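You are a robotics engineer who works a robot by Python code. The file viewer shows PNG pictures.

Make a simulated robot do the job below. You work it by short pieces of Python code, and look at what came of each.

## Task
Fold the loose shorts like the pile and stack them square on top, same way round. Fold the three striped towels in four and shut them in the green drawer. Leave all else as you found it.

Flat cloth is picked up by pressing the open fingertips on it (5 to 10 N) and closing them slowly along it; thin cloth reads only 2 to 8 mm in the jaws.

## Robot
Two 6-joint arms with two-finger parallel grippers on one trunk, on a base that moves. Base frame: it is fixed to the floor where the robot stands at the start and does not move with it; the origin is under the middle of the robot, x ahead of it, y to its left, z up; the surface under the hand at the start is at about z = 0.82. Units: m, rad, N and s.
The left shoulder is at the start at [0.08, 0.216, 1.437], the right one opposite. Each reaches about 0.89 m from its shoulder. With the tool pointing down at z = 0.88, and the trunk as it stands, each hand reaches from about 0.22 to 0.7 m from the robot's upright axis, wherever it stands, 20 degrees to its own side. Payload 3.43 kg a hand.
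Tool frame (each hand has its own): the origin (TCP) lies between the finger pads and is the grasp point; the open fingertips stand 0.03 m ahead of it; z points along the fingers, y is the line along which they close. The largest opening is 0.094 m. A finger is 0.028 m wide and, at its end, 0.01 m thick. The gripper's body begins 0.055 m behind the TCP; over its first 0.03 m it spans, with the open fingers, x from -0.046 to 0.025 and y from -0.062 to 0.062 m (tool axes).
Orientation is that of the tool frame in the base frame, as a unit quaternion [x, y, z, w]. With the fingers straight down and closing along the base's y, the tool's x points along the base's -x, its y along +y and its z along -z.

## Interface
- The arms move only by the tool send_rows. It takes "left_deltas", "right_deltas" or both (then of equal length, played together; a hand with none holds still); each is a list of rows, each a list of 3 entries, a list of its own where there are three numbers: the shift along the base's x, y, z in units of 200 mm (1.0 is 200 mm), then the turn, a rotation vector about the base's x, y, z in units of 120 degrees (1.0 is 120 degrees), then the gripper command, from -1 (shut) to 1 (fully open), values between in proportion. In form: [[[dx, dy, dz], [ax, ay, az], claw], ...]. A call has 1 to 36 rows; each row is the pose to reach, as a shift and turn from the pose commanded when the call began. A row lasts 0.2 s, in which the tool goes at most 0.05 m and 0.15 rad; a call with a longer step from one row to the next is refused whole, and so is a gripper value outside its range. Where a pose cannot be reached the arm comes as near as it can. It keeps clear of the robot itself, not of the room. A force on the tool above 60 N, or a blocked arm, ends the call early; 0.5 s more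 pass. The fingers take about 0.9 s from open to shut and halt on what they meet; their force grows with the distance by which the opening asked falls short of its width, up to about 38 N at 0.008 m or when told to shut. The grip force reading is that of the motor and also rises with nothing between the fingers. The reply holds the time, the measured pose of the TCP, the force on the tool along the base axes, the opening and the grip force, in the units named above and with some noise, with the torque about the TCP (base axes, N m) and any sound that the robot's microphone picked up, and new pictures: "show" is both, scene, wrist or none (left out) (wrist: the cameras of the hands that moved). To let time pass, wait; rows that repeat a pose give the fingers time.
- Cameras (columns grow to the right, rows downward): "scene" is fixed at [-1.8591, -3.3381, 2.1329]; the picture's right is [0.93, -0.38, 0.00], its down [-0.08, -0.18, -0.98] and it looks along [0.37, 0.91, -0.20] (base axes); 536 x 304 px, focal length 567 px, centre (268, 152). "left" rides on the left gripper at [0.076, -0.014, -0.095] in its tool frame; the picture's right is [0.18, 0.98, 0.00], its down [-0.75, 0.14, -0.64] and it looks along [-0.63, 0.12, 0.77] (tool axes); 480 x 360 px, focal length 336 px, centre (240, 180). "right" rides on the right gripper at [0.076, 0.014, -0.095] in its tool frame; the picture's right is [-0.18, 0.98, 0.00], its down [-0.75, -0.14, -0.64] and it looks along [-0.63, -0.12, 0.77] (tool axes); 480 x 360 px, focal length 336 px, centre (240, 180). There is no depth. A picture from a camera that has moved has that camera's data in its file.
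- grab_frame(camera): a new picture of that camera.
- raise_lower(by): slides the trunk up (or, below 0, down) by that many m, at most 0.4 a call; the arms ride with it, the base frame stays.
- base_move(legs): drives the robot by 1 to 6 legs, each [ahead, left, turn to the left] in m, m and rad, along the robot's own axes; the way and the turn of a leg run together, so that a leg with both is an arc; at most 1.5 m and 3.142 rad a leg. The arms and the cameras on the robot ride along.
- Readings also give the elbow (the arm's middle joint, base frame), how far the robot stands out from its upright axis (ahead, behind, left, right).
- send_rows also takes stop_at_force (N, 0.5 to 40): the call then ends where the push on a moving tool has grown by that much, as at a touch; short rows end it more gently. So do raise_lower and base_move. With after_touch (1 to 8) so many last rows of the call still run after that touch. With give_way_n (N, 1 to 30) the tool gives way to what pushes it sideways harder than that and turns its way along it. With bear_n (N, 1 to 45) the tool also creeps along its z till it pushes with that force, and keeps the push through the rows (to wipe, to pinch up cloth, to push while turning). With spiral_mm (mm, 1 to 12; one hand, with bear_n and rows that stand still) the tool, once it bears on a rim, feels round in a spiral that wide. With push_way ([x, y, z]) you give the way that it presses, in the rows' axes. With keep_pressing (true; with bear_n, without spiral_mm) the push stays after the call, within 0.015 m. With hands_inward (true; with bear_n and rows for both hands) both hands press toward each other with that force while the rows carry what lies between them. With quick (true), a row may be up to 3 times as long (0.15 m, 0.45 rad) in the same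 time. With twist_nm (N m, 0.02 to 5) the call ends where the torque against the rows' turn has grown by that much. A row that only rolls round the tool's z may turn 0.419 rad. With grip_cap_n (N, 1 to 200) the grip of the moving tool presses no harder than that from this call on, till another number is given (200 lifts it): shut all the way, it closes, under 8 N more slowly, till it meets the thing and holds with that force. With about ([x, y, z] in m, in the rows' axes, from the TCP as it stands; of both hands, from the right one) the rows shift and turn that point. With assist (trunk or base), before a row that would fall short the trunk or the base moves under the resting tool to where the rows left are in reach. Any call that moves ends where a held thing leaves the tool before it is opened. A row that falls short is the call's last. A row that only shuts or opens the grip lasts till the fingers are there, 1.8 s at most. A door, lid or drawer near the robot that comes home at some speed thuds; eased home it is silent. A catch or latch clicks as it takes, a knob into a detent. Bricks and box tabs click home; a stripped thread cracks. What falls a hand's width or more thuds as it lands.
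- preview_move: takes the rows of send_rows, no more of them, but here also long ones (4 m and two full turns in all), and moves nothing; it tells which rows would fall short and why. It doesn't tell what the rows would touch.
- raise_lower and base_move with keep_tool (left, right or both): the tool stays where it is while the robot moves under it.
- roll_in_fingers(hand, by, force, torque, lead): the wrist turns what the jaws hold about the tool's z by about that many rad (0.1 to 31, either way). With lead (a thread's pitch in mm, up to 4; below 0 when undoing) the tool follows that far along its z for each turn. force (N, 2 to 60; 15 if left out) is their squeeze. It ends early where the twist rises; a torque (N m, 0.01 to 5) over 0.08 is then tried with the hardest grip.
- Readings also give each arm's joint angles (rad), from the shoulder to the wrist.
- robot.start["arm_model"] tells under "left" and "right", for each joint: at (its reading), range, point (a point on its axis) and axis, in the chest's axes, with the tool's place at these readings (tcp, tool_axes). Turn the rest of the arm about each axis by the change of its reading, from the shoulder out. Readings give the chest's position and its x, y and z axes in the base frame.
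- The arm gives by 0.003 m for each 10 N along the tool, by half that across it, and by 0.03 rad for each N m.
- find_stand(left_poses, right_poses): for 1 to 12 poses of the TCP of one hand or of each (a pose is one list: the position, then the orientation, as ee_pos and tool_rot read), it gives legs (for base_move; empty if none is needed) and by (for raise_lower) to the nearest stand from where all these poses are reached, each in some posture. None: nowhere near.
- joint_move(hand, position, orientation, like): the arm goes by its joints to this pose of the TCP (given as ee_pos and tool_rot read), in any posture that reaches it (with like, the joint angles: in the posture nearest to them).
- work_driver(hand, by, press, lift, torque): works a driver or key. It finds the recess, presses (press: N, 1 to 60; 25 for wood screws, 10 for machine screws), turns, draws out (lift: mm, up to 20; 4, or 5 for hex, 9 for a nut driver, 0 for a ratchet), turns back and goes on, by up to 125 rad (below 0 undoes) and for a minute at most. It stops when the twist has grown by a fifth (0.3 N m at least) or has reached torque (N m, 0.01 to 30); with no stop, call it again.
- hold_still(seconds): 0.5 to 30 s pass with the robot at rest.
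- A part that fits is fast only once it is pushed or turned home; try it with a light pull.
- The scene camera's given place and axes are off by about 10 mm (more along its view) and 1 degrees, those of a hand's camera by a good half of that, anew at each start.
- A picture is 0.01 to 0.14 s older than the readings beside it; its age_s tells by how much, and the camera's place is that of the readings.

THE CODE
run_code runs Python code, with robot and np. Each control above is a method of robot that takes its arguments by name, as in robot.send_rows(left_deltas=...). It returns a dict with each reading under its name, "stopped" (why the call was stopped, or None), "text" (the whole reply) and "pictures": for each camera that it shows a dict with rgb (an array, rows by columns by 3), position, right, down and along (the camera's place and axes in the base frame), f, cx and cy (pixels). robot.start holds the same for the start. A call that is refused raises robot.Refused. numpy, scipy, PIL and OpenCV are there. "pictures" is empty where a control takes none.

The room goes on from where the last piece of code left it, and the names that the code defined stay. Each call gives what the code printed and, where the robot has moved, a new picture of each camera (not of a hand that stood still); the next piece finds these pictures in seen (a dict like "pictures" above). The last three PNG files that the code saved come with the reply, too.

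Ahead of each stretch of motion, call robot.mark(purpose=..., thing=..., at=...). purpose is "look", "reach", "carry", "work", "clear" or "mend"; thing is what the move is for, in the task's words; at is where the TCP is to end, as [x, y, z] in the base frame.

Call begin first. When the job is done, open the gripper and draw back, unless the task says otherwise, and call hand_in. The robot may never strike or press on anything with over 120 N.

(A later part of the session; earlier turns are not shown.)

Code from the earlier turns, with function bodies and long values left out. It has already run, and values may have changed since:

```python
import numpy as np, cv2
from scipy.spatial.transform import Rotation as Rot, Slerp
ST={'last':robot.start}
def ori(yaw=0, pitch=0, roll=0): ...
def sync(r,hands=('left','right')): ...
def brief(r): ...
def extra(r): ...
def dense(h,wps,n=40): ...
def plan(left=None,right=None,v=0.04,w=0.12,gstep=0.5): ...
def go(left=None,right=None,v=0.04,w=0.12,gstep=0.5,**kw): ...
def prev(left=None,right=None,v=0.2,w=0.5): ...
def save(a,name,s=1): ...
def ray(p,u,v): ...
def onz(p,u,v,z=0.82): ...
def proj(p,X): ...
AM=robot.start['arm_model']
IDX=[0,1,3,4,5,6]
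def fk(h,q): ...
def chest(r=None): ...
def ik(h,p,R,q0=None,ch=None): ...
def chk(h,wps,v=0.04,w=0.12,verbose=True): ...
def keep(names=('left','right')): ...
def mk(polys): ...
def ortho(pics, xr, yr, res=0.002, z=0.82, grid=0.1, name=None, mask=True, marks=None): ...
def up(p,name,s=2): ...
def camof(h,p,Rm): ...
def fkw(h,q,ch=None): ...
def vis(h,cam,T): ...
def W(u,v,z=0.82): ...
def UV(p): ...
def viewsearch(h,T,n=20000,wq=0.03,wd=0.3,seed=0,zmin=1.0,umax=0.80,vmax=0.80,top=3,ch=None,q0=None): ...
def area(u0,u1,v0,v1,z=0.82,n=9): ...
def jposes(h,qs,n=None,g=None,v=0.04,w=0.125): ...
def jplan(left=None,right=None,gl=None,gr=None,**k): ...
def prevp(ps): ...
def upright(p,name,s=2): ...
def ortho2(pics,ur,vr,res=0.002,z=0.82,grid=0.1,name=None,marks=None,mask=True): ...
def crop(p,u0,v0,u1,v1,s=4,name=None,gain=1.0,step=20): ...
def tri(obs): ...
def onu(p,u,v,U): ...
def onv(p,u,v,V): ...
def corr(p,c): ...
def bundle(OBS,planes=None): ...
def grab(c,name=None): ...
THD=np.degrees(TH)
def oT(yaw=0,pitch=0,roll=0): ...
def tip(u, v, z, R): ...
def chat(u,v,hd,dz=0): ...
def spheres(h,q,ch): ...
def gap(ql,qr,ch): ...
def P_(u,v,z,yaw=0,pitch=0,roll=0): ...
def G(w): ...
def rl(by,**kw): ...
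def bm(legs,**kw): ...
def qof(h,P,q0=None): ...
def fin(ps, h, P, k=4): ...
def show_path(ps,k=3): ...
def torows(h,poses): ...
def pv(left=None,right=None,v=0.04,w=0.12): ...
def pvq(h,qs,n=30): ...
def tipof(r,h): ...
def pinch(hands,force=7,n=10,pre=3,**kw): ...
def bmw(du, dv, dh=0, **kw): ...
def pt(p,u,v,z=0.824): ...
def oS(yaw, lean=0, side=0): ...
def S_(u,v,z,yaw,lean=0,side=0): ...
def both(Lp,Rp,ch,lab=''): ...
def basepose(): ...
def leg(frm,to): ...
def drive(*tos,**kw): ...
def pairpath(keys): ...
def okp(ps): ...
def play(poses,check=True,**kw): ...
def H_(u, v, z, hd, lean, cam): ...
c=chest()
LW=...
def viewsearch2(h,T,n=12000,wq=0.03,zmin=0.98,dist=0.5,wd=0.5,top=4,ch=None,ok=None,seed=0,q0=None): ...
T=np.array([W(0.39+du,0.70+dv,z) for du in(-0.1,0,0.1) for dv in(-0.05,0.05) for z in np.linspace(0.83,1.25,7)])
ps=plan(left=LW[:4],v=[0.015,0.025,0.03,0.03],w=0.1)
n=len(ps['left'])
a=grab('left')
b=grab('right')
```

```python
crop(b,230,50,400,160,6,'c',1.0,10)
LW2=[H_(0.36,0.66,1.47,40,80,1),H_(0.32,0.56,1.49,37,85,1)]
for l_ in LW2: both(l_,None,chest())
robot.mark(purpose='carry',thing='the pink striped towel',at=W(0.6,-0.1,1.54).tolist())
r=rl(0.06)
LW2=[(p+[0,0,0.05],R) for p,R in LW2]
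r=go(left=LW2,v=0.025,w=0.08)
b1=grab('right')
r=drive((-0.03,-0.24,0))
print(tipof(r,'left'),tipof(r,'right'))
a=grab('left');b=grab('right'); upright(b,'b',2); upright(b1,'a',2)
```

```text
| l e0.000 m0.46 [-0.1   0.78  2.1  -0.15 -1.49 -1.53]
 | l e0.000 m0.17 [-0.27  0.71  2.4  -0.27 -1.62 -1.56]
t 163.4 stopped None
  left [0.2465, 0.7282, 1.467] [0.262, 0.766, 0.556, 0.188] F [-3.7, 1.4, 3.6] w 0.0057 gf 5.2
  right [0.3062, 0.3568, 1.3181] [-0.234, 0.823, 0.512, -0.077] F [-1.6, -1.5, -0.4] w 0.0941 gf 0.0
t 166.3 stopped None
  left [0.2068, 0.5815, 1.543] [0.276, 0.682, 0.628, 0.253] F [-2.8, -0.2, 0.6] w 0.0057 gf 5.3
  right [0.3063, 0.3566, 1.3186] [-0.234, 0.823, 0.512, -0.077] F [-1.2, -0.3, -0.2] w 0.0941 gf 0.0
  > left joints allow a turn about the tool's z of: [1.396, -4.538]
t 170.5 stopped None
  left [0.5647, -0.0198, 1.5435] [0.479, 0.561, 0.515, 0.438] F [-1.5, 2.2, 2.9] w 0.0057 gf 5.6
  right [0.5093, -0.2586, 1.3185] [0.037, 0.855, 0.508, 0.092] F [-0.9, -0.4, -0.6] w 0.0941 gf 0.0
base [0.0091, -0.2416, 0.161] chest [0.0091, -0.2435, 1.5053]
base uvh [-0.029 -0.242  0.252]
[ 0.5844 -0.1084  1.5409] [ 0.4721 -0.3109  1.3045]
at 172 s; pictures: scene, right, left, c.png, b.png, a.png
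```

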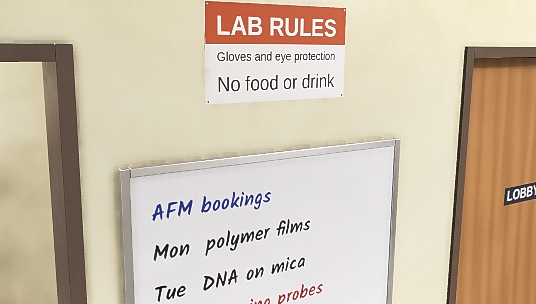

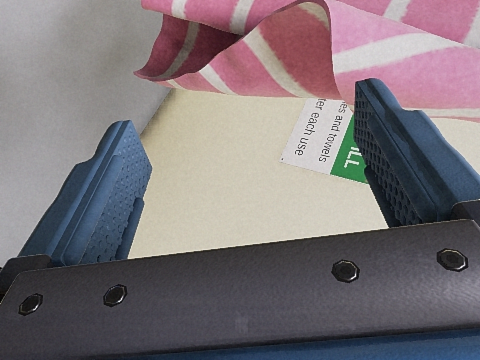

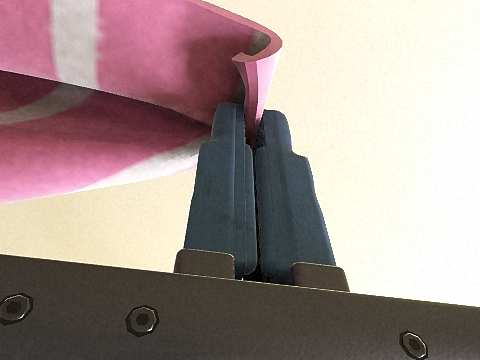

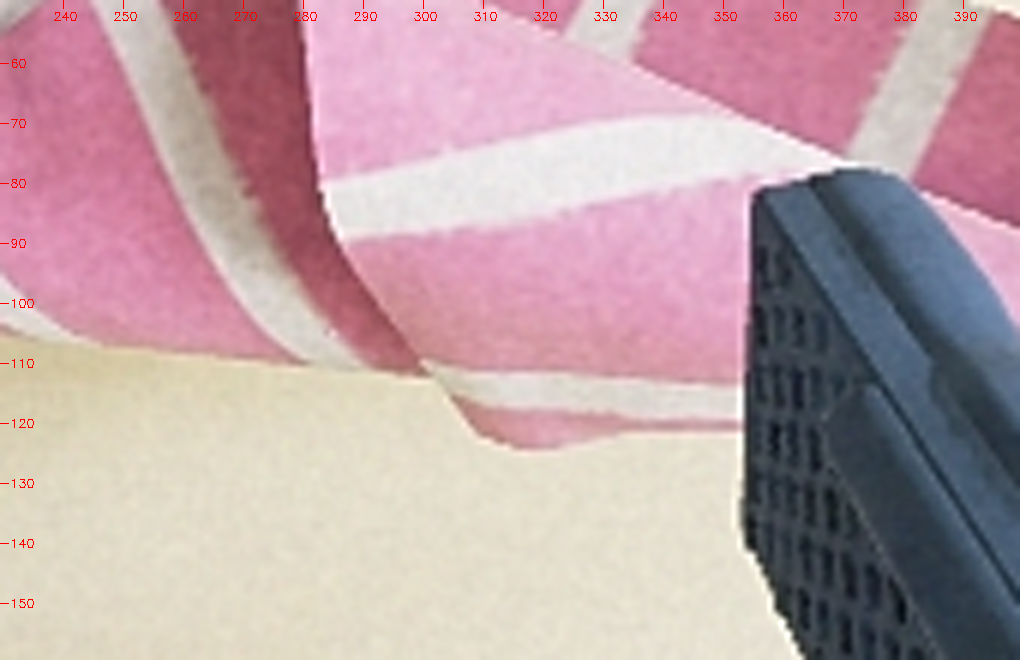

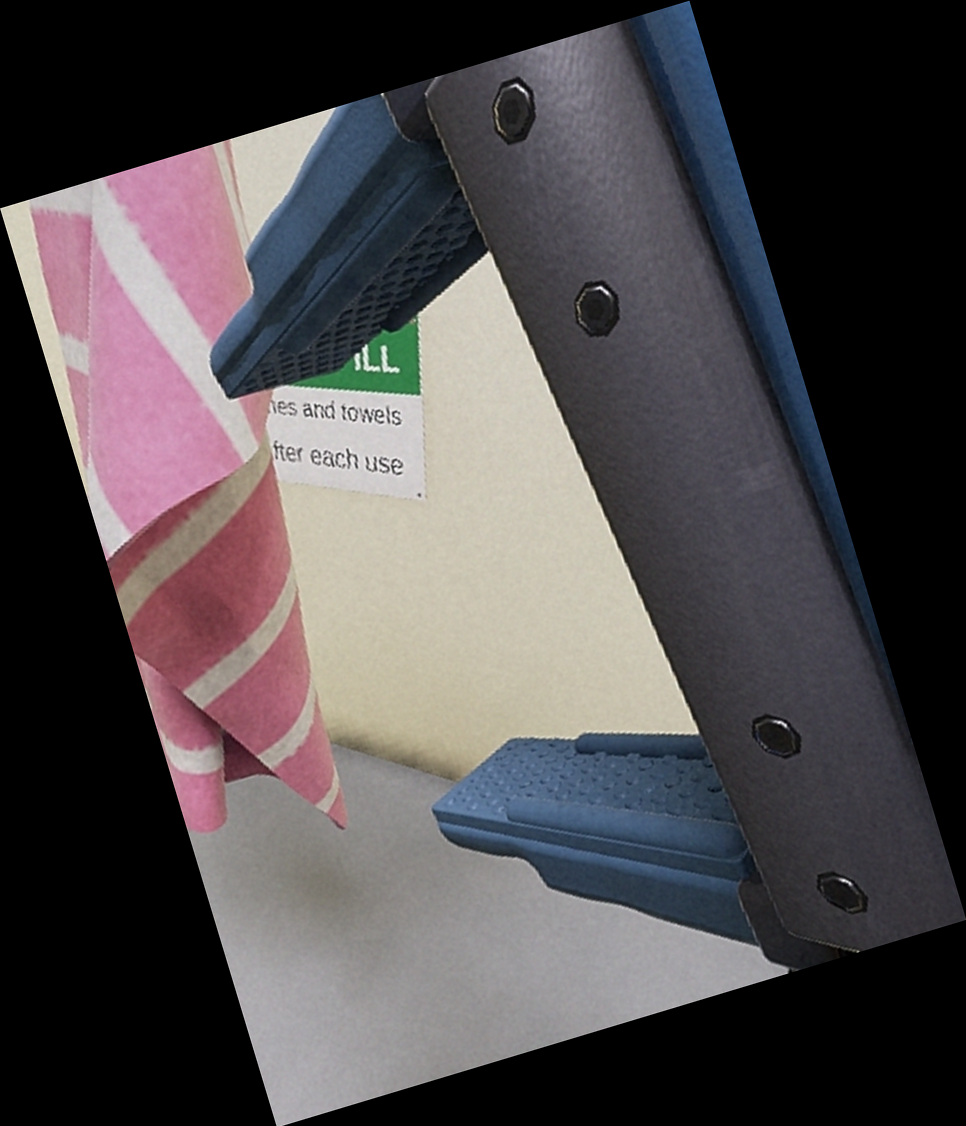

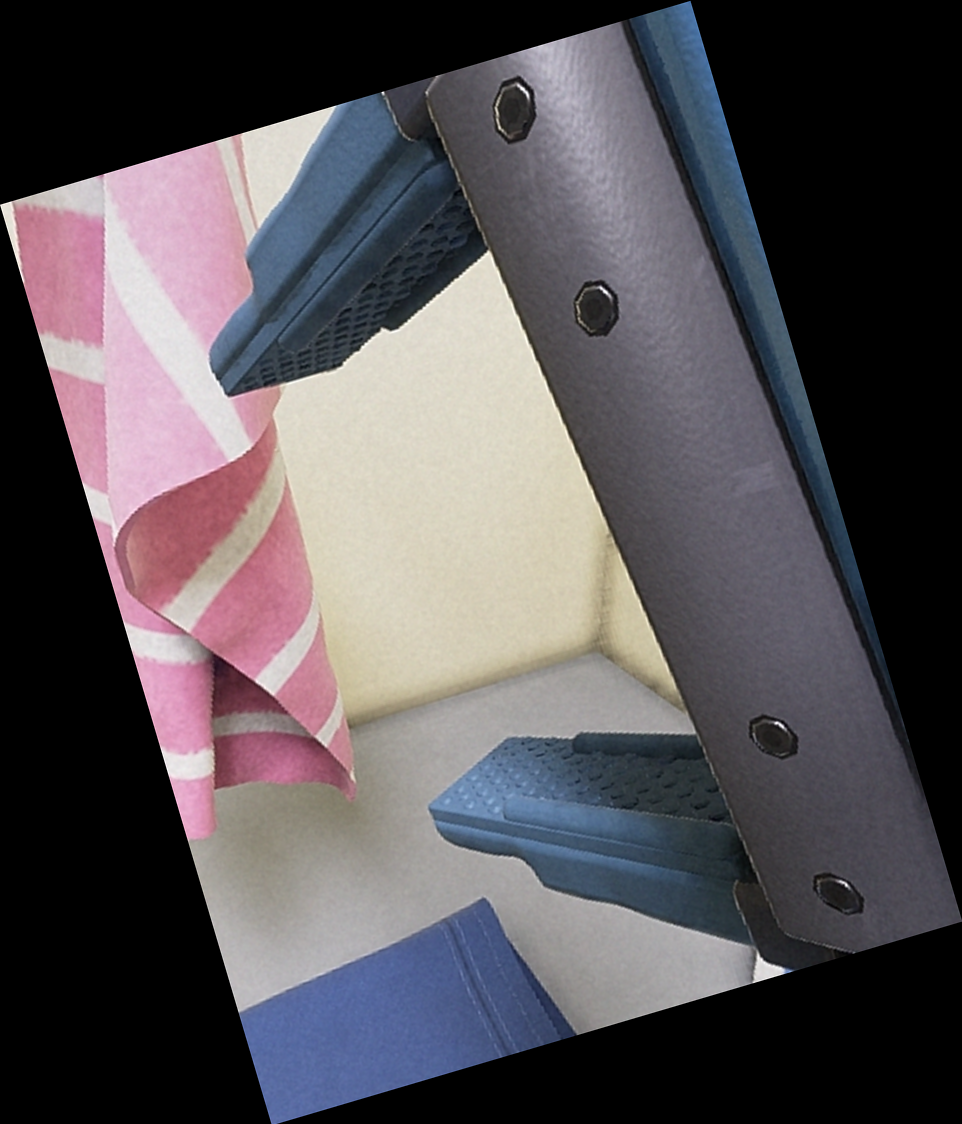

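```python
print(ST['last']['left_joint angles'],ST['last']['right_joint angles'])
def F_(u,v,z,hd,pitch=0,roll=0):
    # fingers toward heading hd, pitch up (deg); roll 0: camera below, +90: camera on the right
    h=np.radians(hd+THD); p=np.radians(pitch)
    zt=np.array([np.cos(h)*np.cos(p),np.sin(h)*np.cos(p),np.sin(p)]); xt=np.array([np.cos(h)*np.sin(p),np.sin(h)*np.sin(p),-np.cos(p)])
    R=Rot.from_rotvec(-zt*np.radians(roll))*Rot.from_matrix(np.array([xt,np.cross(zt,xt),zt]).T); return (tip(u,v,z,R),R)
print(F_(0,0,0,0,0,90)[1].apply([1,0,0]))
def iks(h,P,ch=None,n=10,seed=0,q0=None):
    rng=np.random.default_rng(seed); cur=np.array(ST['last'][h+'_joint angles'] if q0 is None else q0); sols=[]
    for k in range(n):
        s=cur if k==0 else np.array([0,0.5,0,1.7,rng.uniform(-2.5,2.5),rng.uniform(-1.8,1.8),rng.uniform(-2.8,2.8)])
        q,e,m=ik(h,P[0],P[1],s,ch)
        if e<1.5e-3 and q[0]>-0.96 and not any(np.abs(q-x).max()<0.05 for x in sols): sols.append(q)
    sols.sort(key=lambda q:np.abs(q-cur).sum()); return sols
for hd in(0,-30,-60,-90):
    print(hd,[np.round(q,2).tolist() for q in iks('left',H_(0.56,-0.17,1.50,hd,80,1))])
for hd in(30,60,90,110):
    print('R',hd,[np.round(q,2).tolist() for q in iks('right',F_(0.56,-0.24,1.24,hd,0))])
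```

```text
[-0.272, 0.677, 0.0, 2.405, -0.269, -1.6, -1.555] [0.14, 0.297, 0.0, 2.264, 1.101, -1.847, 0.848]
[ 1.57468684e-01 -9.87523981e-01 -1.11022302e-16]
0 [[-0.48, 0.61, 0.0, 2.41, -0.47, -1.64, -1.51], [-0.48, 0.61, 0.0, 2.41, 2.67, 1.64, 1.63]]
-30 [[-0.09, 0.61, 0.0, 2.42, 0.43, -1.64, -1.62], [-0.1, 0.61, 0.0, 2.42, -2.71, 1.64, 1.52]]
-60 [[0.14, 0.7, 0.0, 2.11, 1.16, -1.62, -1.87], [0.14, 0.7, 0.0, 2.11, -1.99, 1.62, 1.27]]
-90 [[0.17, 0.88, 0.0, 1.64, 1.61, -1.81, -2.2], [0.17, 0.88, 0.0, 1.64, -1.53, 1.81, 0.94]]
R 30 [[-0.31, -0.06, 0.0, 2.06, 0.47, -0.48, -0.43], [-0.31, -0.06, 0.0, 2.06, -2.67, 0.48, 2.72]]
R 60 [[-0.03, 0.13, 0.0, 1.84, 1.33, -1.06, -1.11], [-0.03, 0.13, 0.0, 1.84, -1.81, 1.06, 2.03]]
R 90 [[0.04, 0.45, 0.0, 1.37, 1.58, -1.61, -1.32], [0.04, 0.45, 0.0, 1.37, -1.56, 1.61, 1.83]]
R 110 [[0.01, 0.73, 0.0, 0.89, 1.59, -1.93, -1.52], [0.01, 0.73, 0.0, 0.89, -1.55, 1.93, 1.63]]
at 172 s; pictures: none, as the robot has not moved
```

```python
def pose(h,r=None):
    r=r or ST['last']; return np.array(r[h+'_ee_pos']),Rot.from_quat(r[h+'_tool_rot'])
def grabh(c,other):
    p=grab(c); p['hold']=pose(other); return p
b['hold']=pose('left'); v0=b
LP=H_(0.57,-0.12,1.53,-60,83,1); RP=F_(0.47,-0.37,1.22,60,-14)
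ql=iks('left',LP)[0]; qr=iks('right',RP)[0]; print(ql,qr,gap(ql,qr,chest()))
ps=jplan(left=[ql],right=[qr],w=0.11); fin(ps,'left',LP); fin(ps,'right',RP); show_path(ps,3)
robot.mark(purpose='reach',thing='the pink striped towel (second corner)',at=RP[0].tolist())
n=len(ps['left'])
r=play({h:p[:n//2] for h,p in ps.items()},quiet=True); v1=grabh('right','left')
r=play({h:p[n//2:] for h,p in ps.items()}); v2=grabh('right','left')
upright(v1,'a',2); upright(v2,'b',2)
```

```text
[ 0.25729837  0.76818251  0.          2.03726504  1.28447377 -1.59975359
 -1.89445036] [ 0.35242603 -0.00819657  0.          2.1296168   1.27022994 -1.55367291
 -0.99667916] 0.3211831040191496
left 13 [[0.59, -0.12, 1.54], [0.61, -0.13, 1.52], [0.61, -0.14, 1.51], [0.6, -0.14, 1.52], [0.57, -0.12, 1.53]]
right 13 [[0.47, -0.31, 1.3], [0.47, -0.33, 1.28], [0.47, -0.34, 1.26], [0.47, -0.36, 1.24], [0.47, -0.37, 1.22]]
t 179.0 stopped None
  left [0.563, -0.0035, 1.5329] [0.707, 0.249, 0.221, 0.624] F [-2.5, -1.7, 0.8] w 0.0055 gf 5.4
  right [0.5117, -0.3158, 1.2275] [-0.447, 0.65, 0.349, 0.506] F [-1.3, 0.0, 0.8] w 0.0941 gf 0.0
  > left joints allow a turn about the tool's z of: [1.047, -4.887]
  > right joints allow a turn about the tool's z of: [4.014, -1.92]
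at 180 s; pictures: scene, right, left, a.png, b.png
```

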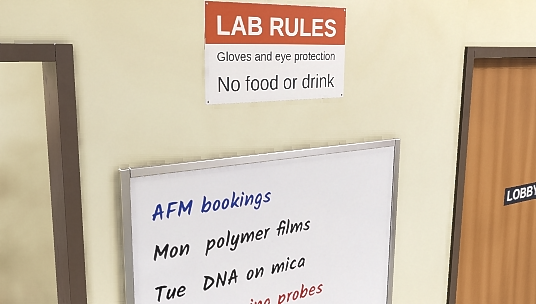

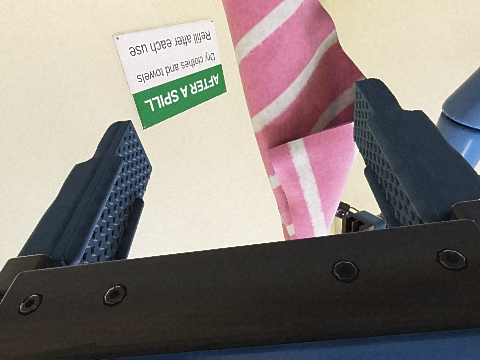

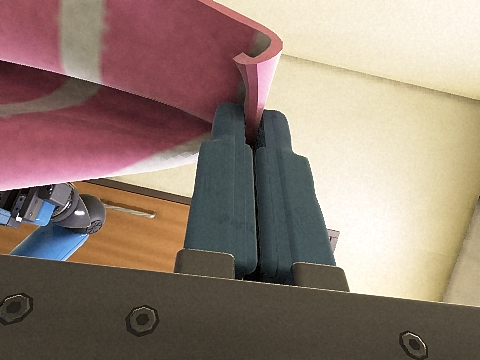

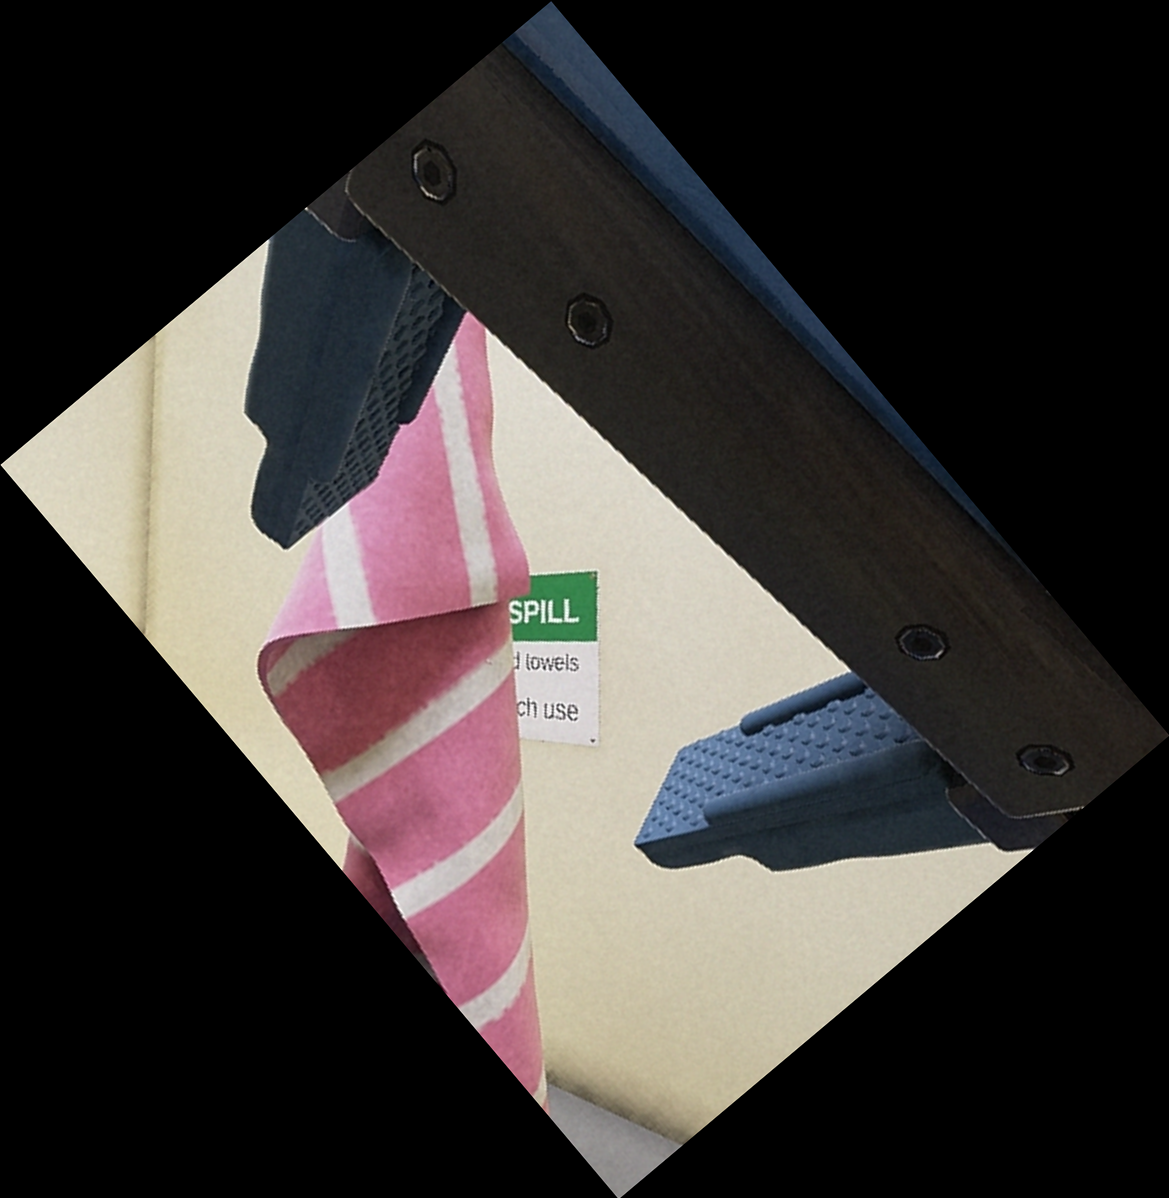

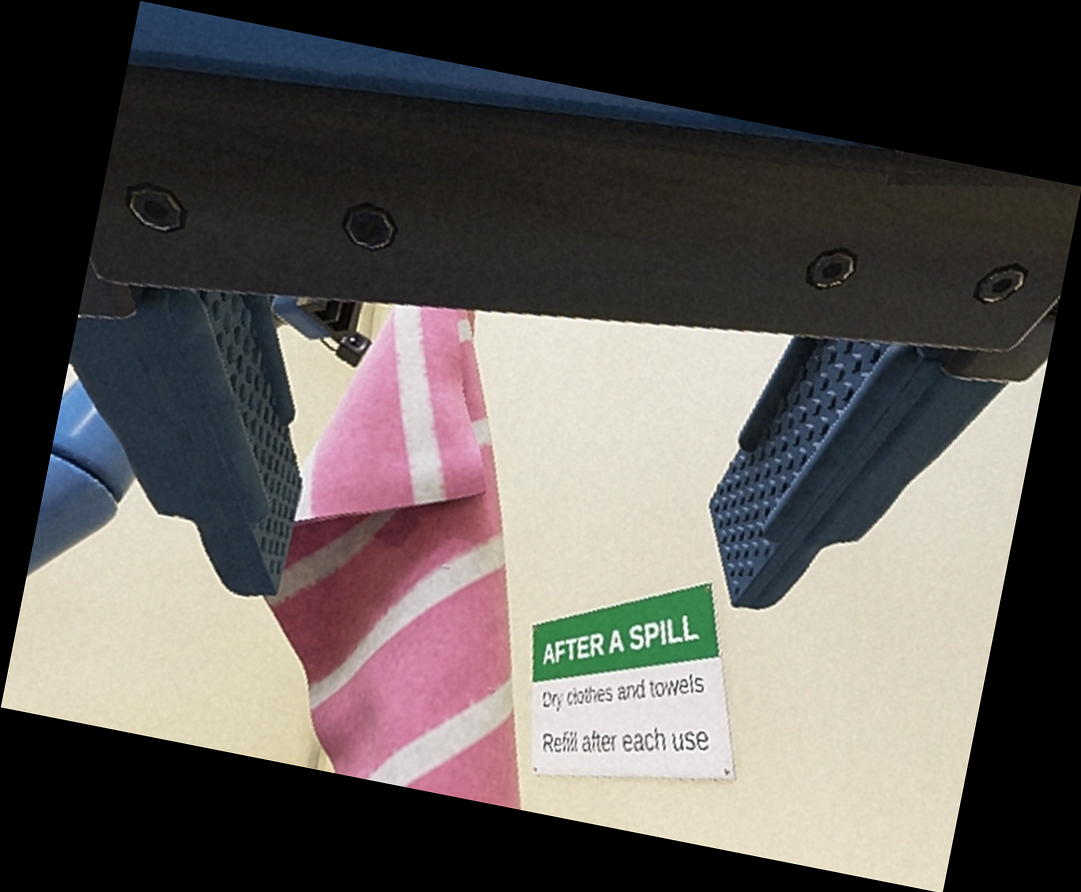

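```python
crop(v1,200,0,400,200,5,'a',1.0,10); crop(v2,220,60,380,240,5,'b',1.0,10); crop(v0,260,0,400,130,6,'c',1.0,10)
```

```text
at 180 s; pictures: a.png, b.png, c.png
```

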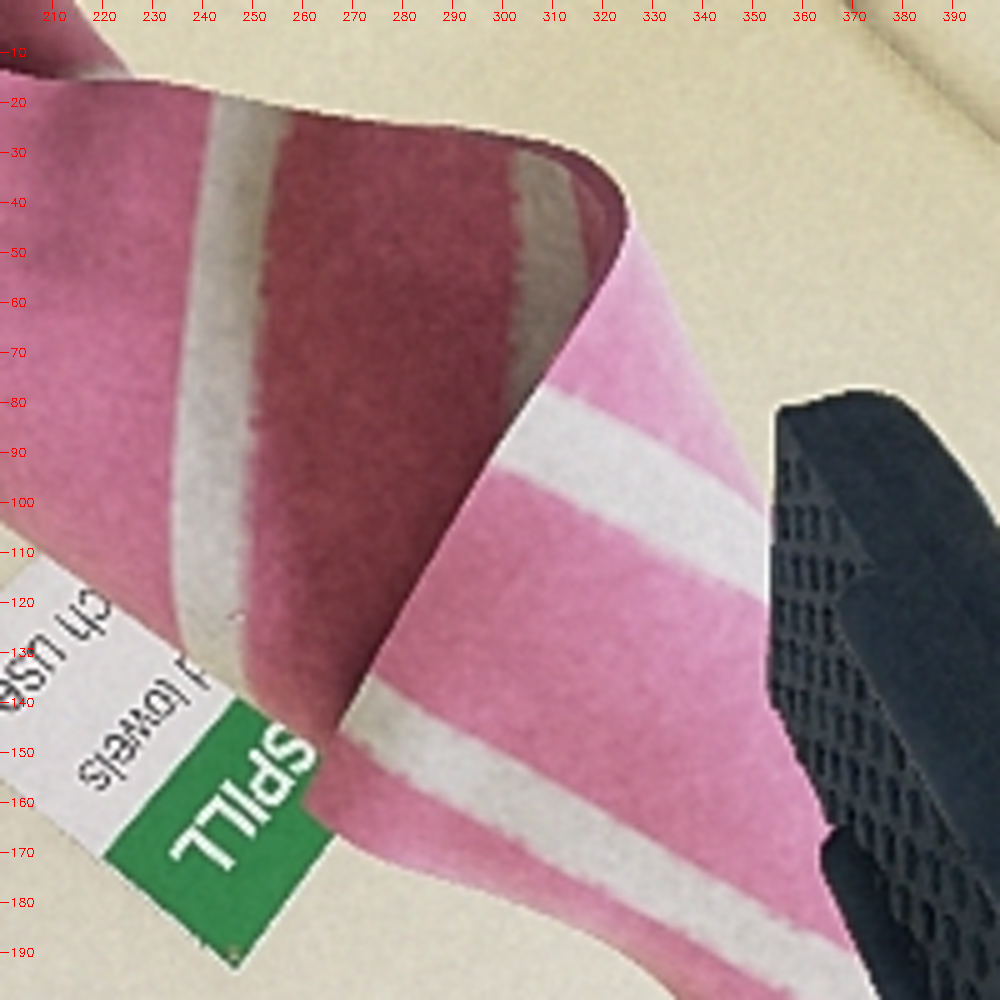

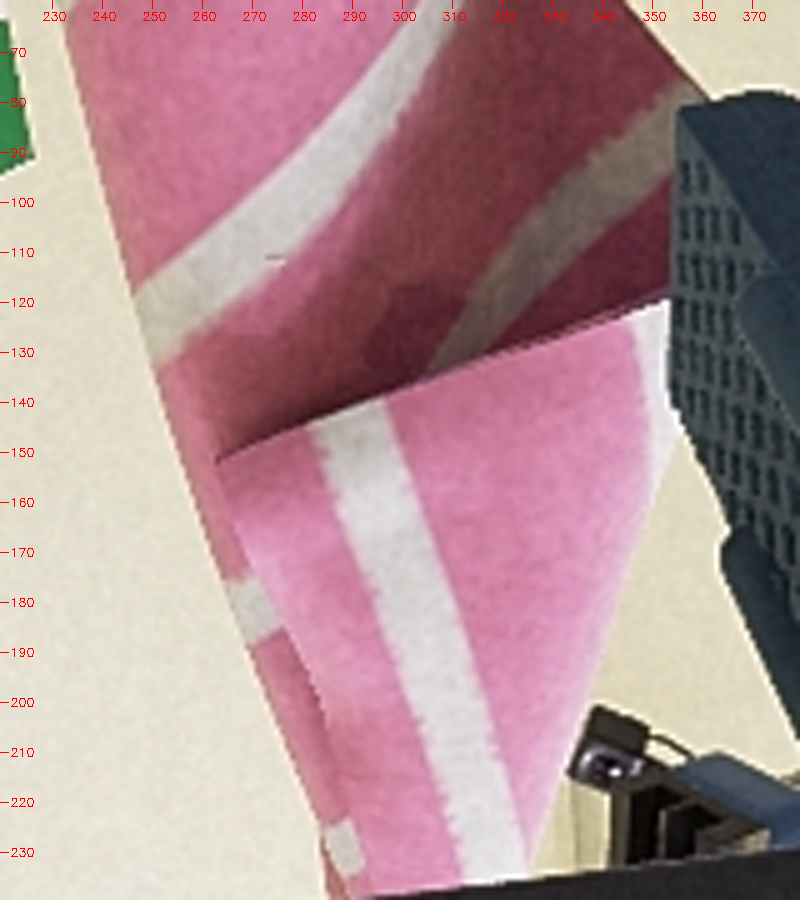

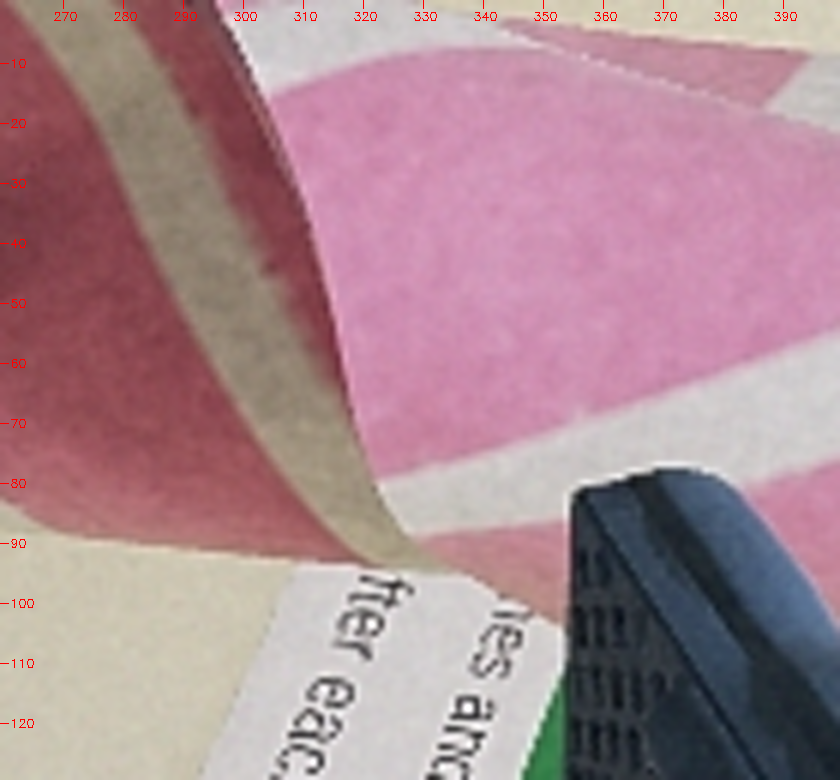

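```python
def held(p,now):
    # the picture's camera, carried along with the hanging cloth (shift of the fingertip and turn about z)
    (p0,R0),(p1,R1)=p['hold'],now
    x0=R0.apply([1,0,0]);x1=R1.apply([1,0,0]); ang=np.arctan2(x1[1],x1[0])-np.arctan2(x0[1],x0[0]); Rz=Rot.from_euler('z',ang)
    t0=p0+0.035*R0.apply([0,0,1]); t1=p1+0.035*R1.apply([0,0,1])
    q={k:p[k] for k in('f','cx','cy','rgb','cam')}
    q['position']=t1+Rz.apply(p['position']-t0)
    for k in('right','down','along'): q[k]=Rz.apply(p[k])
    return q
def tri2(obs,lab=''):
    A=np.zeros((3,3));b_=np.zeros(3)
    for p,u,v in obs:
        d=ray(p,u,v); M=np.eye(3)-np.outer(d,d); A+=M; b_+=M@np.array(p['position'])
    X=np.linalg.solve(A,b_)
    print(lab,np.round(np.r_[UV(X),X[2]],4),[np.round(proj(p,X)[0]-[u,v],1).tolist() for p,u,v in obs]); return X
now=pose('left'); h0,h1,h2=[held(p,now) for p in(v0,v1,v2)]
tri2([(h1,260,160),(h2,263,152)],'corner')
tri2([(h1,267.5,145),(h2,282,144.5),(h0,328,89)],'stripe1 a')
tri2([(h1,273.5,135.5),(h2,296,139.5),(h0,322,80)],'stripe1 b')
tri2([(h1,298,92),(h2,345.5,122),(h0,304,17)],'stripe2 a')
tri2([(h1,246.5,123),(h2,274,111.5)],'mark behind')
print([np.round(np.r_[UV(h['position']),h['position'][2]],3) for h in(h0,h1,h2)])
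```

```text
corner [ 0.5763 -0.1846  1.3112] [[1.0, 2.0], [0.1, -2.3]]
stripe1 a [ 0.5556 -0.1677  1.2971] [[-3.9, -4.3], [2.8, -11.5], [16.9, 9.0]]
stripe1 b [ 0.5429 -0.1572  1.2942] [[-3.8, -5.6], [3.1, -12.1], [18.8, 10.6]]
stripe2 a [ 0.5036 -0.109   1.2857] [[4.6, -13.7], [2.0, -15.7], [25.2, 25.2]]
mark behind [ 0.5673 -0.1637  1.2721] [[0.8, 1.3], [0.2, -1.6]]
[array([ 0.219, -0.059,  1.354]), array([ 0.197, -0.229,  1.284]), array([ 0.389, -0.485,  1.177])]
at 180 s; pictures: none, as the robot has not moved
```

```python
tri2([(h1,267.5,145),(h2,282,144.5)],'s1a');tri2([(h1,273.5,135.5),(h2,296,139.5)],'s1b');tri2([(h1,298,92),(h2,345.5,122)],'s2a')
print(tipof(ST['last'],'left'))
for (u,v) in((0.5,-0.2),(0.45,-0.25),(0.5,-0.3),(0.42,-0.15)):
  for hd,lean in((-95,83),(-110,83),(-110,65)):
    L_=H_(u,v,1.53,hd,lean,1); d=np.radians(hd+60); off=np.array([[np.cos(d),-np.sin(d)],[np.sin(d),np.cos(d)]])@np.array([0.006,-0.065])
    R_=F_(u+off[0],v+off[1],1.32,142+hd+60,0)
    print(u,v,hd,lean,[np.round(q[IDX],2).tolist() for q in iks('left',L_,n=3)[:1]],[np.round(q[IDX],2).tolist() for q in iks('right',R_,n=3)[:1]])
```

```text
s1a [ 0.5594 -0.1692  1.3066] [[1.4, 2.8], [0.2, -3.1]]
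s1b [ 0.5463 -0.1596  1.3042] [[1.4, 2.7], [0.3, -2.9]]
s2a [ 0.501  -0.124   1.2945] [[2.2, 4.2], [0.6, -3.9]]
[ 0.5702 -0.1179  1.5292]
0.5 -0.2 -95 83 [[0.11, 0.85, 1.82, 1.7, -1.77, -2.05]] [[0.06, 0.45, 1.64, 1.75, -1.88, -1.03]]
0.5 -0.2 -110 83 [[0.08, 0.95, 1.57, 1.85, -1.92, -2.17]] [[0.07, 0.27, 1.92, 1.63, -1.65, -0.95]]
0.5 -0.2 -110 65 [] [[0.07, 0.27, 1.92, 1.63, -1.65, -0.95]]
0.45 -0.25 -95 83 [[0.01, 0.77, 2.03, 1.62, -1.72, -1.91]] [[0.18, 0.34, 1.81, 1.84, -1.96, -0.93]]
0.45 -0.25 -110 83 [[-0.02, 0.86, 1.79, 1.81, -1.83, -2.05]] [[0.21, 0.16, 2.07, 1.72, -1.76, -0.89]]
0.45 -0.25 -110 65 [] [[0.21, 0.16, 2.07, 1.72, -1.76, -0.89]]
0.5 -0.3 -95 83 [[-0.1, 0.84, 1.83, 1.51, -1.68, -2.05]] []
0.5 -0.3 -110 83 [[-0.11, 0.95, 1.56, 1.69, -1.81, -2.2]] [[0.3, 0.31, 1.86, 1.76, -1.85, -0.95]]
0.5 -0.3 -110 65 [] [[0.3, 0.31, 1.86, 1.76, -1.85, -0.95]]
0.42 -0.15 -95 83 [[0.26, 0.75, 2.09, 1.87, -1.79, -1.86]] [[-0.05, 0.25, 1.94, 1.71, -1.76, -0.93]]
0.42 -0.15 -110 83 [[0.2, 0.83, 1.88, 2.03, -1.91, -1.96]] [[-0.07, 0.07, 2.19, 1.55, -1.54, -0.88]]
0.42 -0.15 -110 65 [] [[-0.07, 0.07, 2.19, 1.55, -1.54, -0.88]]
at 180 s; pictures: none, as the robot has not moved
```

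```python
LP=H_(0.5,-0.2,1.53,-105,83,1); RP=F_(0.455,-0.38,1.27,85,-5); RP2=F_(0.468,-0.33,1.285,97,0)
ql=iks('left',LP)[0]; qr=iks('right',RP)[0]; print(ql,qr,gap(ql,qr,chest()))
ps=jplan(left=[ql],right=[qr],w=0.09,v=0.025); fin(ps,'left',LP); fin(ps,'right',RP); show_path(ps,3)
robot.mark(purpose='reach',thing='the pink striped towel (second corner)',at=RP2[0].tolist())
r=play(ps); v3=grab('right'); save(v3['rgb'],'a',2); print(iks('right',RP2,n=2))
```

```text
[ 0.09009326  0.91109545  0.          1.65428164  1.80722587 -1.86625426
 -2.13392155] [ 0.39736435  0.2388366   0.          1.86115684  1.65072528 -1.87817204
 -1.04278621] 0.30189901775894806
left 9 [[0.56, -0.13, 1.53], [0.54, -0.17, 1.52], [0.52, -0.19, 1.53]]
right 9 [[0.47, -0.37, 1.22], [0.47, -0.37, 1.24], [0.46, -0.37, 1.26]]
t 183.7 stopped None
  left [0.5284, -0.0875, 1.5335] [0.749, -0.039, -0.037, 0.661] F [-1.3, -2.3, -1.3] w 0.0057 gf 5.4
  right [0.5107, -0.3313, 1.273] [0.539, -0.502, -0.495, -0.461] F [-0.8, -0.2, 0.6] w 0.0941 gf 0.0
  > left joints allow a turn about the tool's z of: [0.873, -5.061]
  > right joints allow a turn about the tool's z of: [4.014, -1.92]
[array([ 0.24365429,  0.34442395,  0.        ,  1.68758097,  1.73739519,
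       -1.89290713, -1.08262673])]
at 185 s; pictures: scene, right, left, a.png
```

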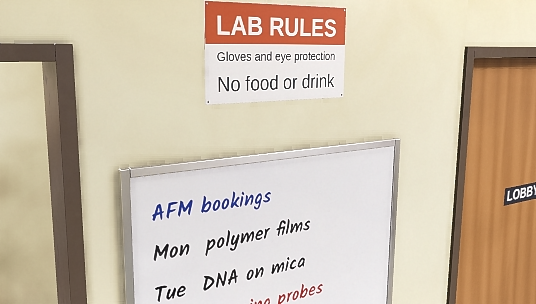

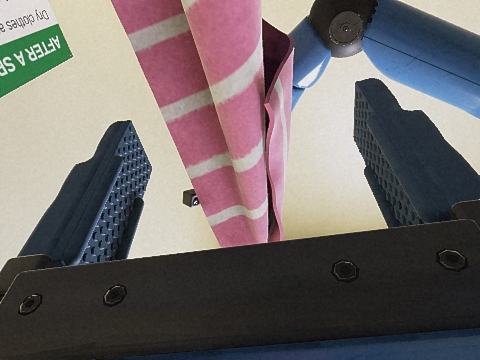

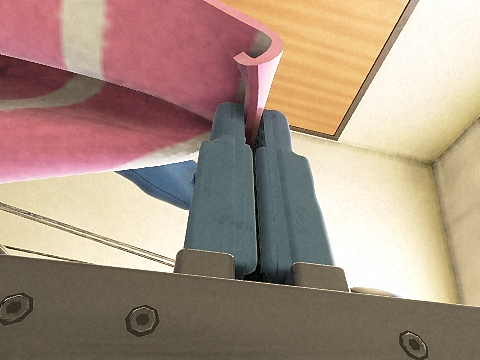

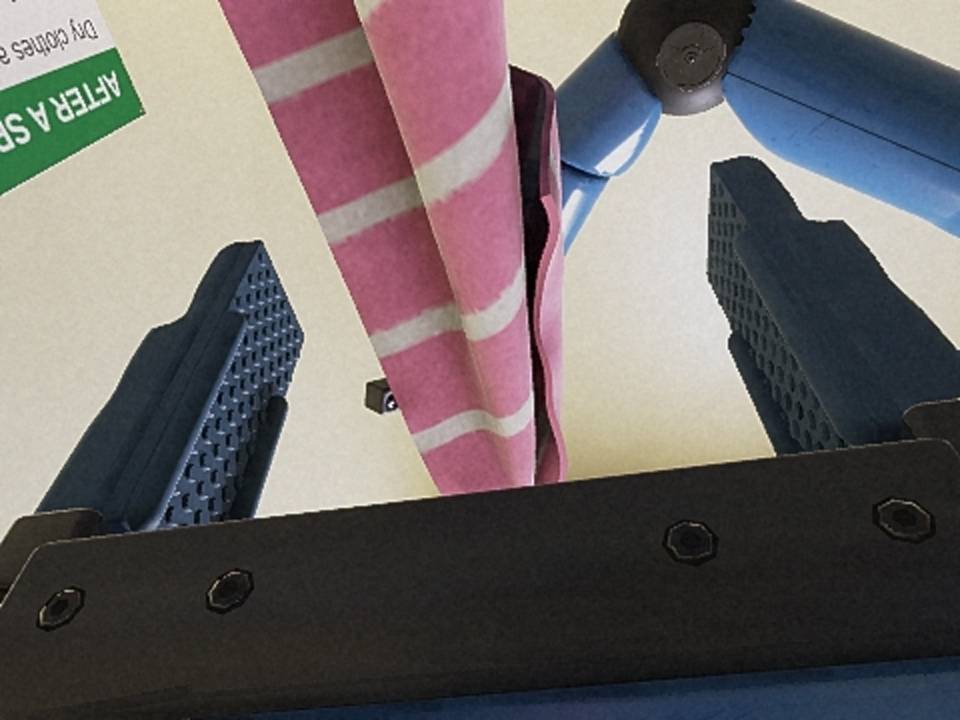

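```python
v3['hold']=pose('left'); now=pose('left'); h1,h2=[held(p,now) for p in(v1,v2)]
X=tri2([(h1,260,160),(h2,263,152),(v3,271,98)],'corner')
RP2=F_(0.447,-0.315,1.295,92,0)
r=go(right=[RP2+(G(0.05),)],v=0.02); v4=grab('right'); save(v4['rgb'],'a',2); crop(v3,220,10,320,200,5,'b',1.2,10)
```

```text
corner [ 0.4528 -0.2486  1.3103] [[-0.9, 2.7], [2.0, -2.5], [-1.9, 1.7]]
t 190.0 stopped None
  left [0.5285, -0.0876, 1.5334] [0.749, -0.038, -0.036, 0.661] F [-1.5, -1.7, -0.8] w 0.0057 gf 5.6
  right [0.4965, -0.2684, 1.2949] [0.546, -0.449, -0.545, -0.45] F [-2.4, 0.3, 0.7] w 0.0496 gf 0.0
  > right joints allow a turn about the tool's z of: [4.014, -1.92]
at 190 s; pictures: scene, right, a.png, b.png
```

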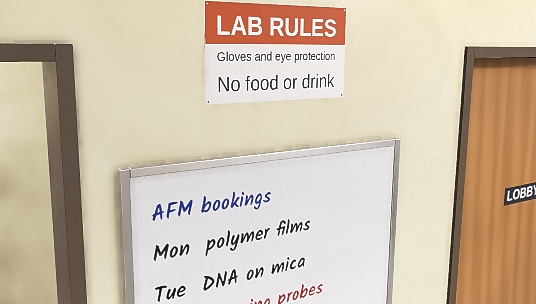

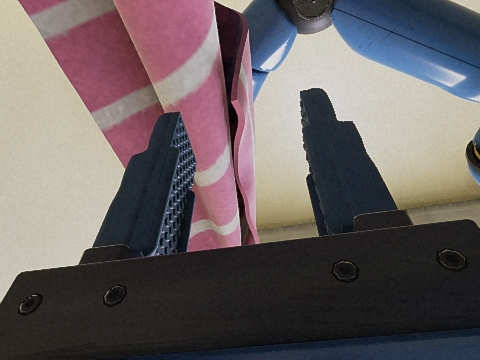

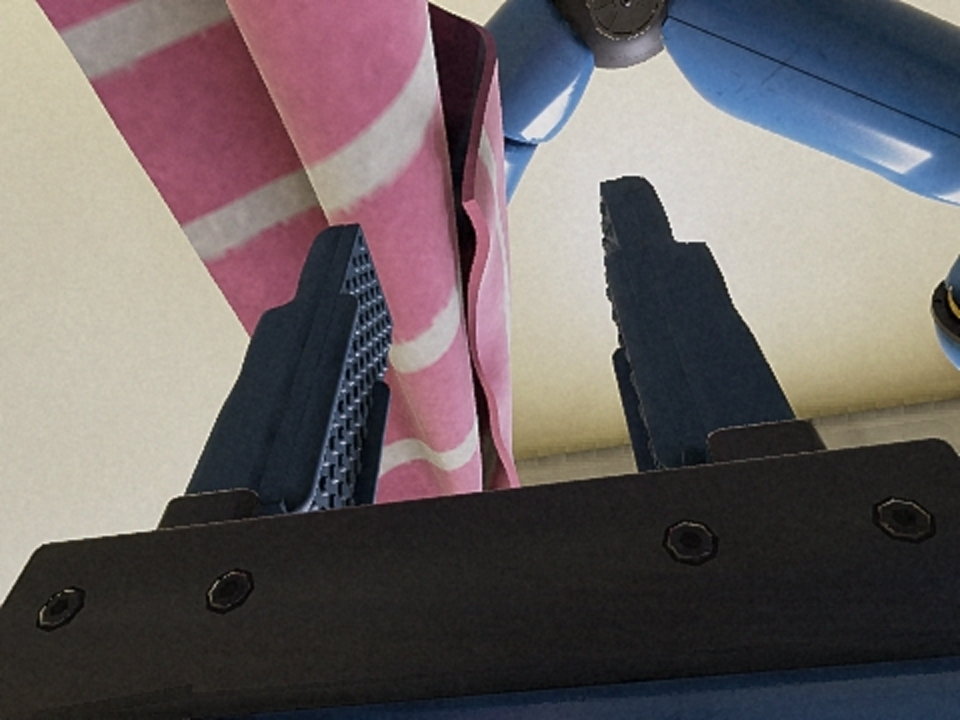

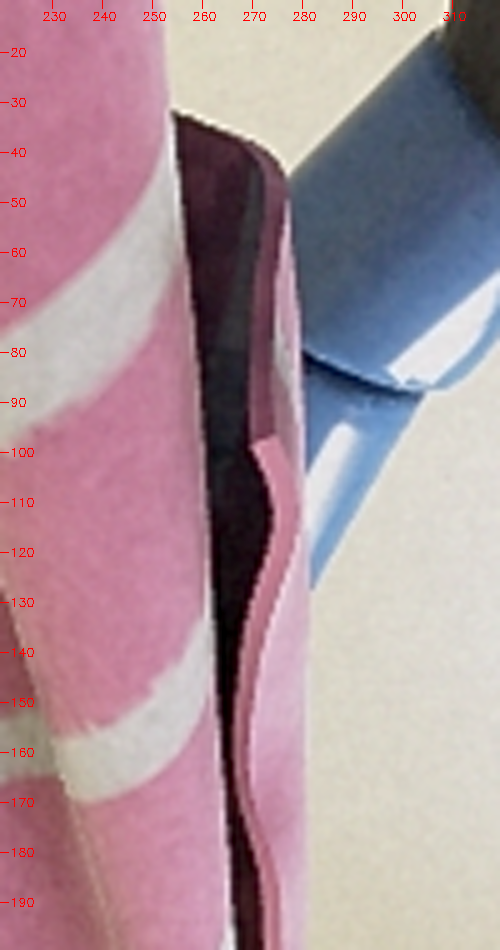

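```python
X=tri2([(v4,234.5,101),(v3,272,98)],'corner')
X=tri2([(h1,260,160),(h2,263,152),(v3,272,98),(v4,234.5,101),(v3,272,98),(v4,234.5,101)],'corner')
for p in(v3,v4):
    d=X-p['position']; print(np.degrees(np.arctan2(*UV(d)[::-1])))
X2=tri2([(v3,274,47),(v4,245,16)],'far end of flap')
def intool(h,X):
    p,R=pose(h); return np.round(R.inv().apply(X-p),4)
print(intool('right',X),intool('right',X2),pose('right')[1].apply([0,1,0]))
```

```text
corner [ 0.4491 -0.2836  1.2954] [[2.6, -0.7], [-1.9, 0.4]]
corner [ 0.4521 -0.2489  1.3107] [[-0.9, 3.3], [2.1, -1.9], [-2.0, 2.2], [0.7, -2.7], [-2.0, 2.2], [0.7, -2.7]]
85.42821355166006
86.21002614606643
far end of flap [ 0.4387 -0.3589  1.2407] [[-0.9, -4.5], [2.2, 8.6]]
[-0.0158 -0.0074  0.0942] [ 0.0542  0.01   -0.0153] [-0.98155202 -0.19118492 -0.00199151]
at 190 s; pictures: none, as the robot has not moved
```

```python
Xc=onz(v4,234.5,101,1.3095); C=np.r_[UV(Xc),Xc[2]]; print(C)
def air(C,hd,depth,side,up,pitch=0):
    h=np.radians(hd); f=np.array([np.cos(h),np.sin(h)]); l=np.array([-np.sin(h),np.cos(h)])
    p=C[:2]+f*depth+l*side; return F_(p[0],p[1],C[2]+up,hd,pitch)
A1=air(C,90,-0.015,0.0208,0.019)
r=go(right=[A1],v=0.015); v5=grab('right'); save(v5['rgb'],'a',2); crop(v5,130,20,330,220,5,'b',1.5,10)
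```

```text
[ 0.45243828 -0.25483554  1.3095    ]
t 191.7 stopped None
  left [0.5284, -0.087, 1.5334] [0.749, -0.038, -0.036, 0.661] F [-1.8, -2.1, -0.6] w 0.0057 gf 5.7
  right [0.4727, -0.2265, 1.329] [0.54, -0.458, -0.538, -0.457] F [-1.0, -0.8, -0.3] w 0.0496 gf 0.1
  > right joints allow a turn about the tool's z of: [3.84, -2.094]
at 192 s; pictures: scene, right, a.png, b.png
```

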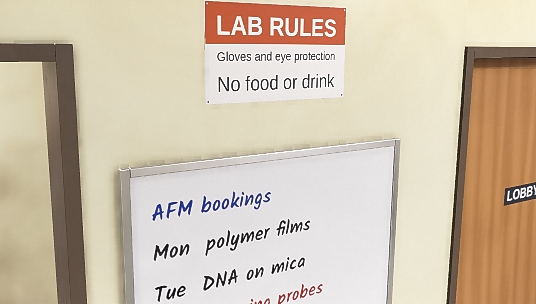

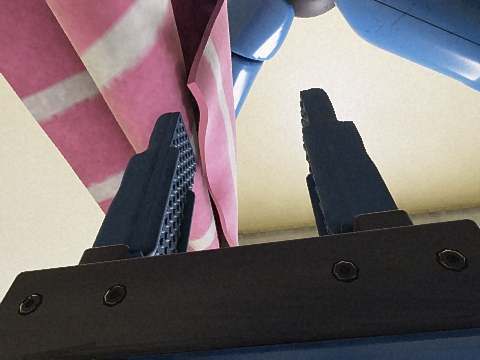

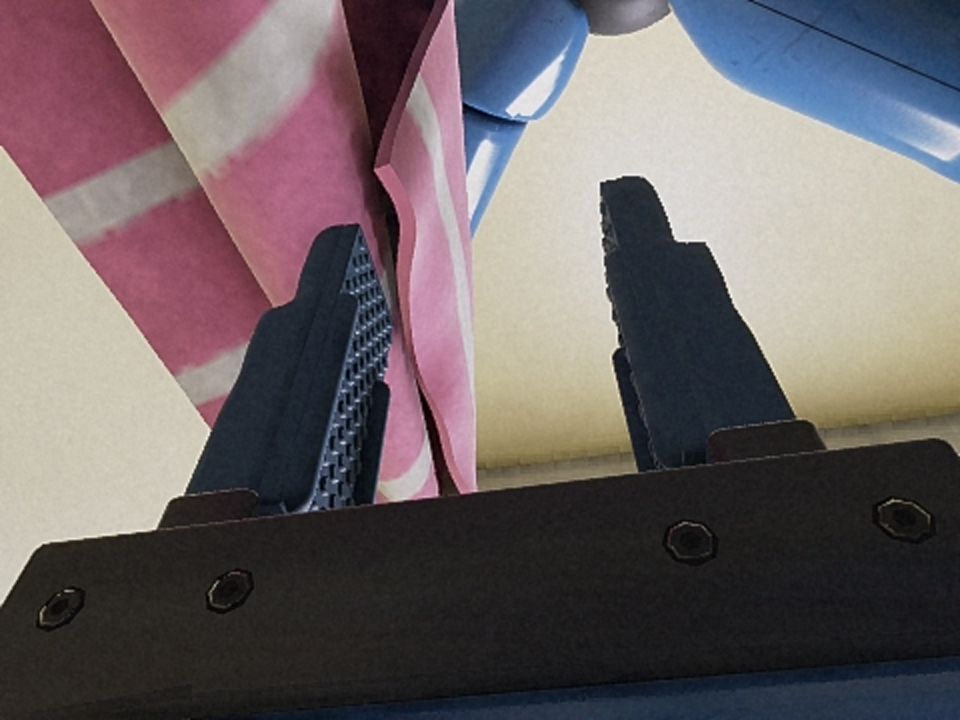

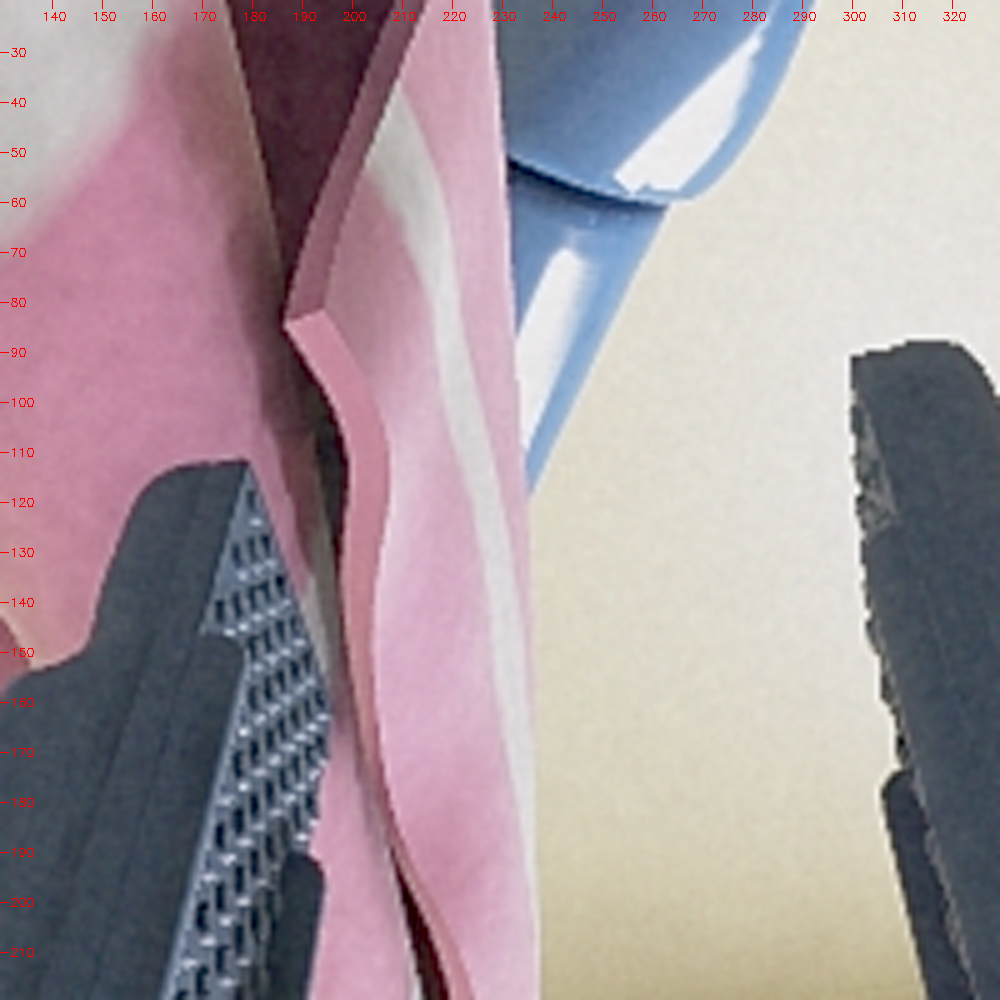

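```python
X=tri2([(v4,234.5,101),(v3,272,98),(v5,190.5,83)],'corner'); print(intool('right',X))
# edge points above the corner, on the vertical plane through the corner across the approach
for uv in [(186.5,84),(199,110),(198,135),(200,155)]:
    d=ray(v5,*uv); o=v5['position']; f=pose('right')[1].apply([0,0,1]); P=o+d*((X-o)@f)/(d@f); print(uv,intool('right',P))
for uv in [(178.5,111.5),(195.5,163)]:
    d=ray(v5,*uv); o=v5['position']; P=o+d*((pose('right')[0]+0.03*f-o)@f)/(d@f); print('finger',intool('right',P))
```

```text
corner [ 0.4509 -0.2566  1.3079] [[2.1, -1.5], [-1.2, 2.5], [-1.2, -2.6]]
[ 0.0209 -0.02    0.0414]
(186.5, 84) [ 0.0196 -0.0216  0.0414]
(199, 110) [ 0.0064 -0.0195  0.0414]
(198, 135) [-0.0066 -0.0234  0.0414]
(200, 155) [-0.0183 -0.0255  0.0414]
finger [ 0.0129 -0.0256  0.03  ]
finger [-0.0148 -0.0256  0.03  ]
at 192 s; pictures: none, as the robot has not moved
```

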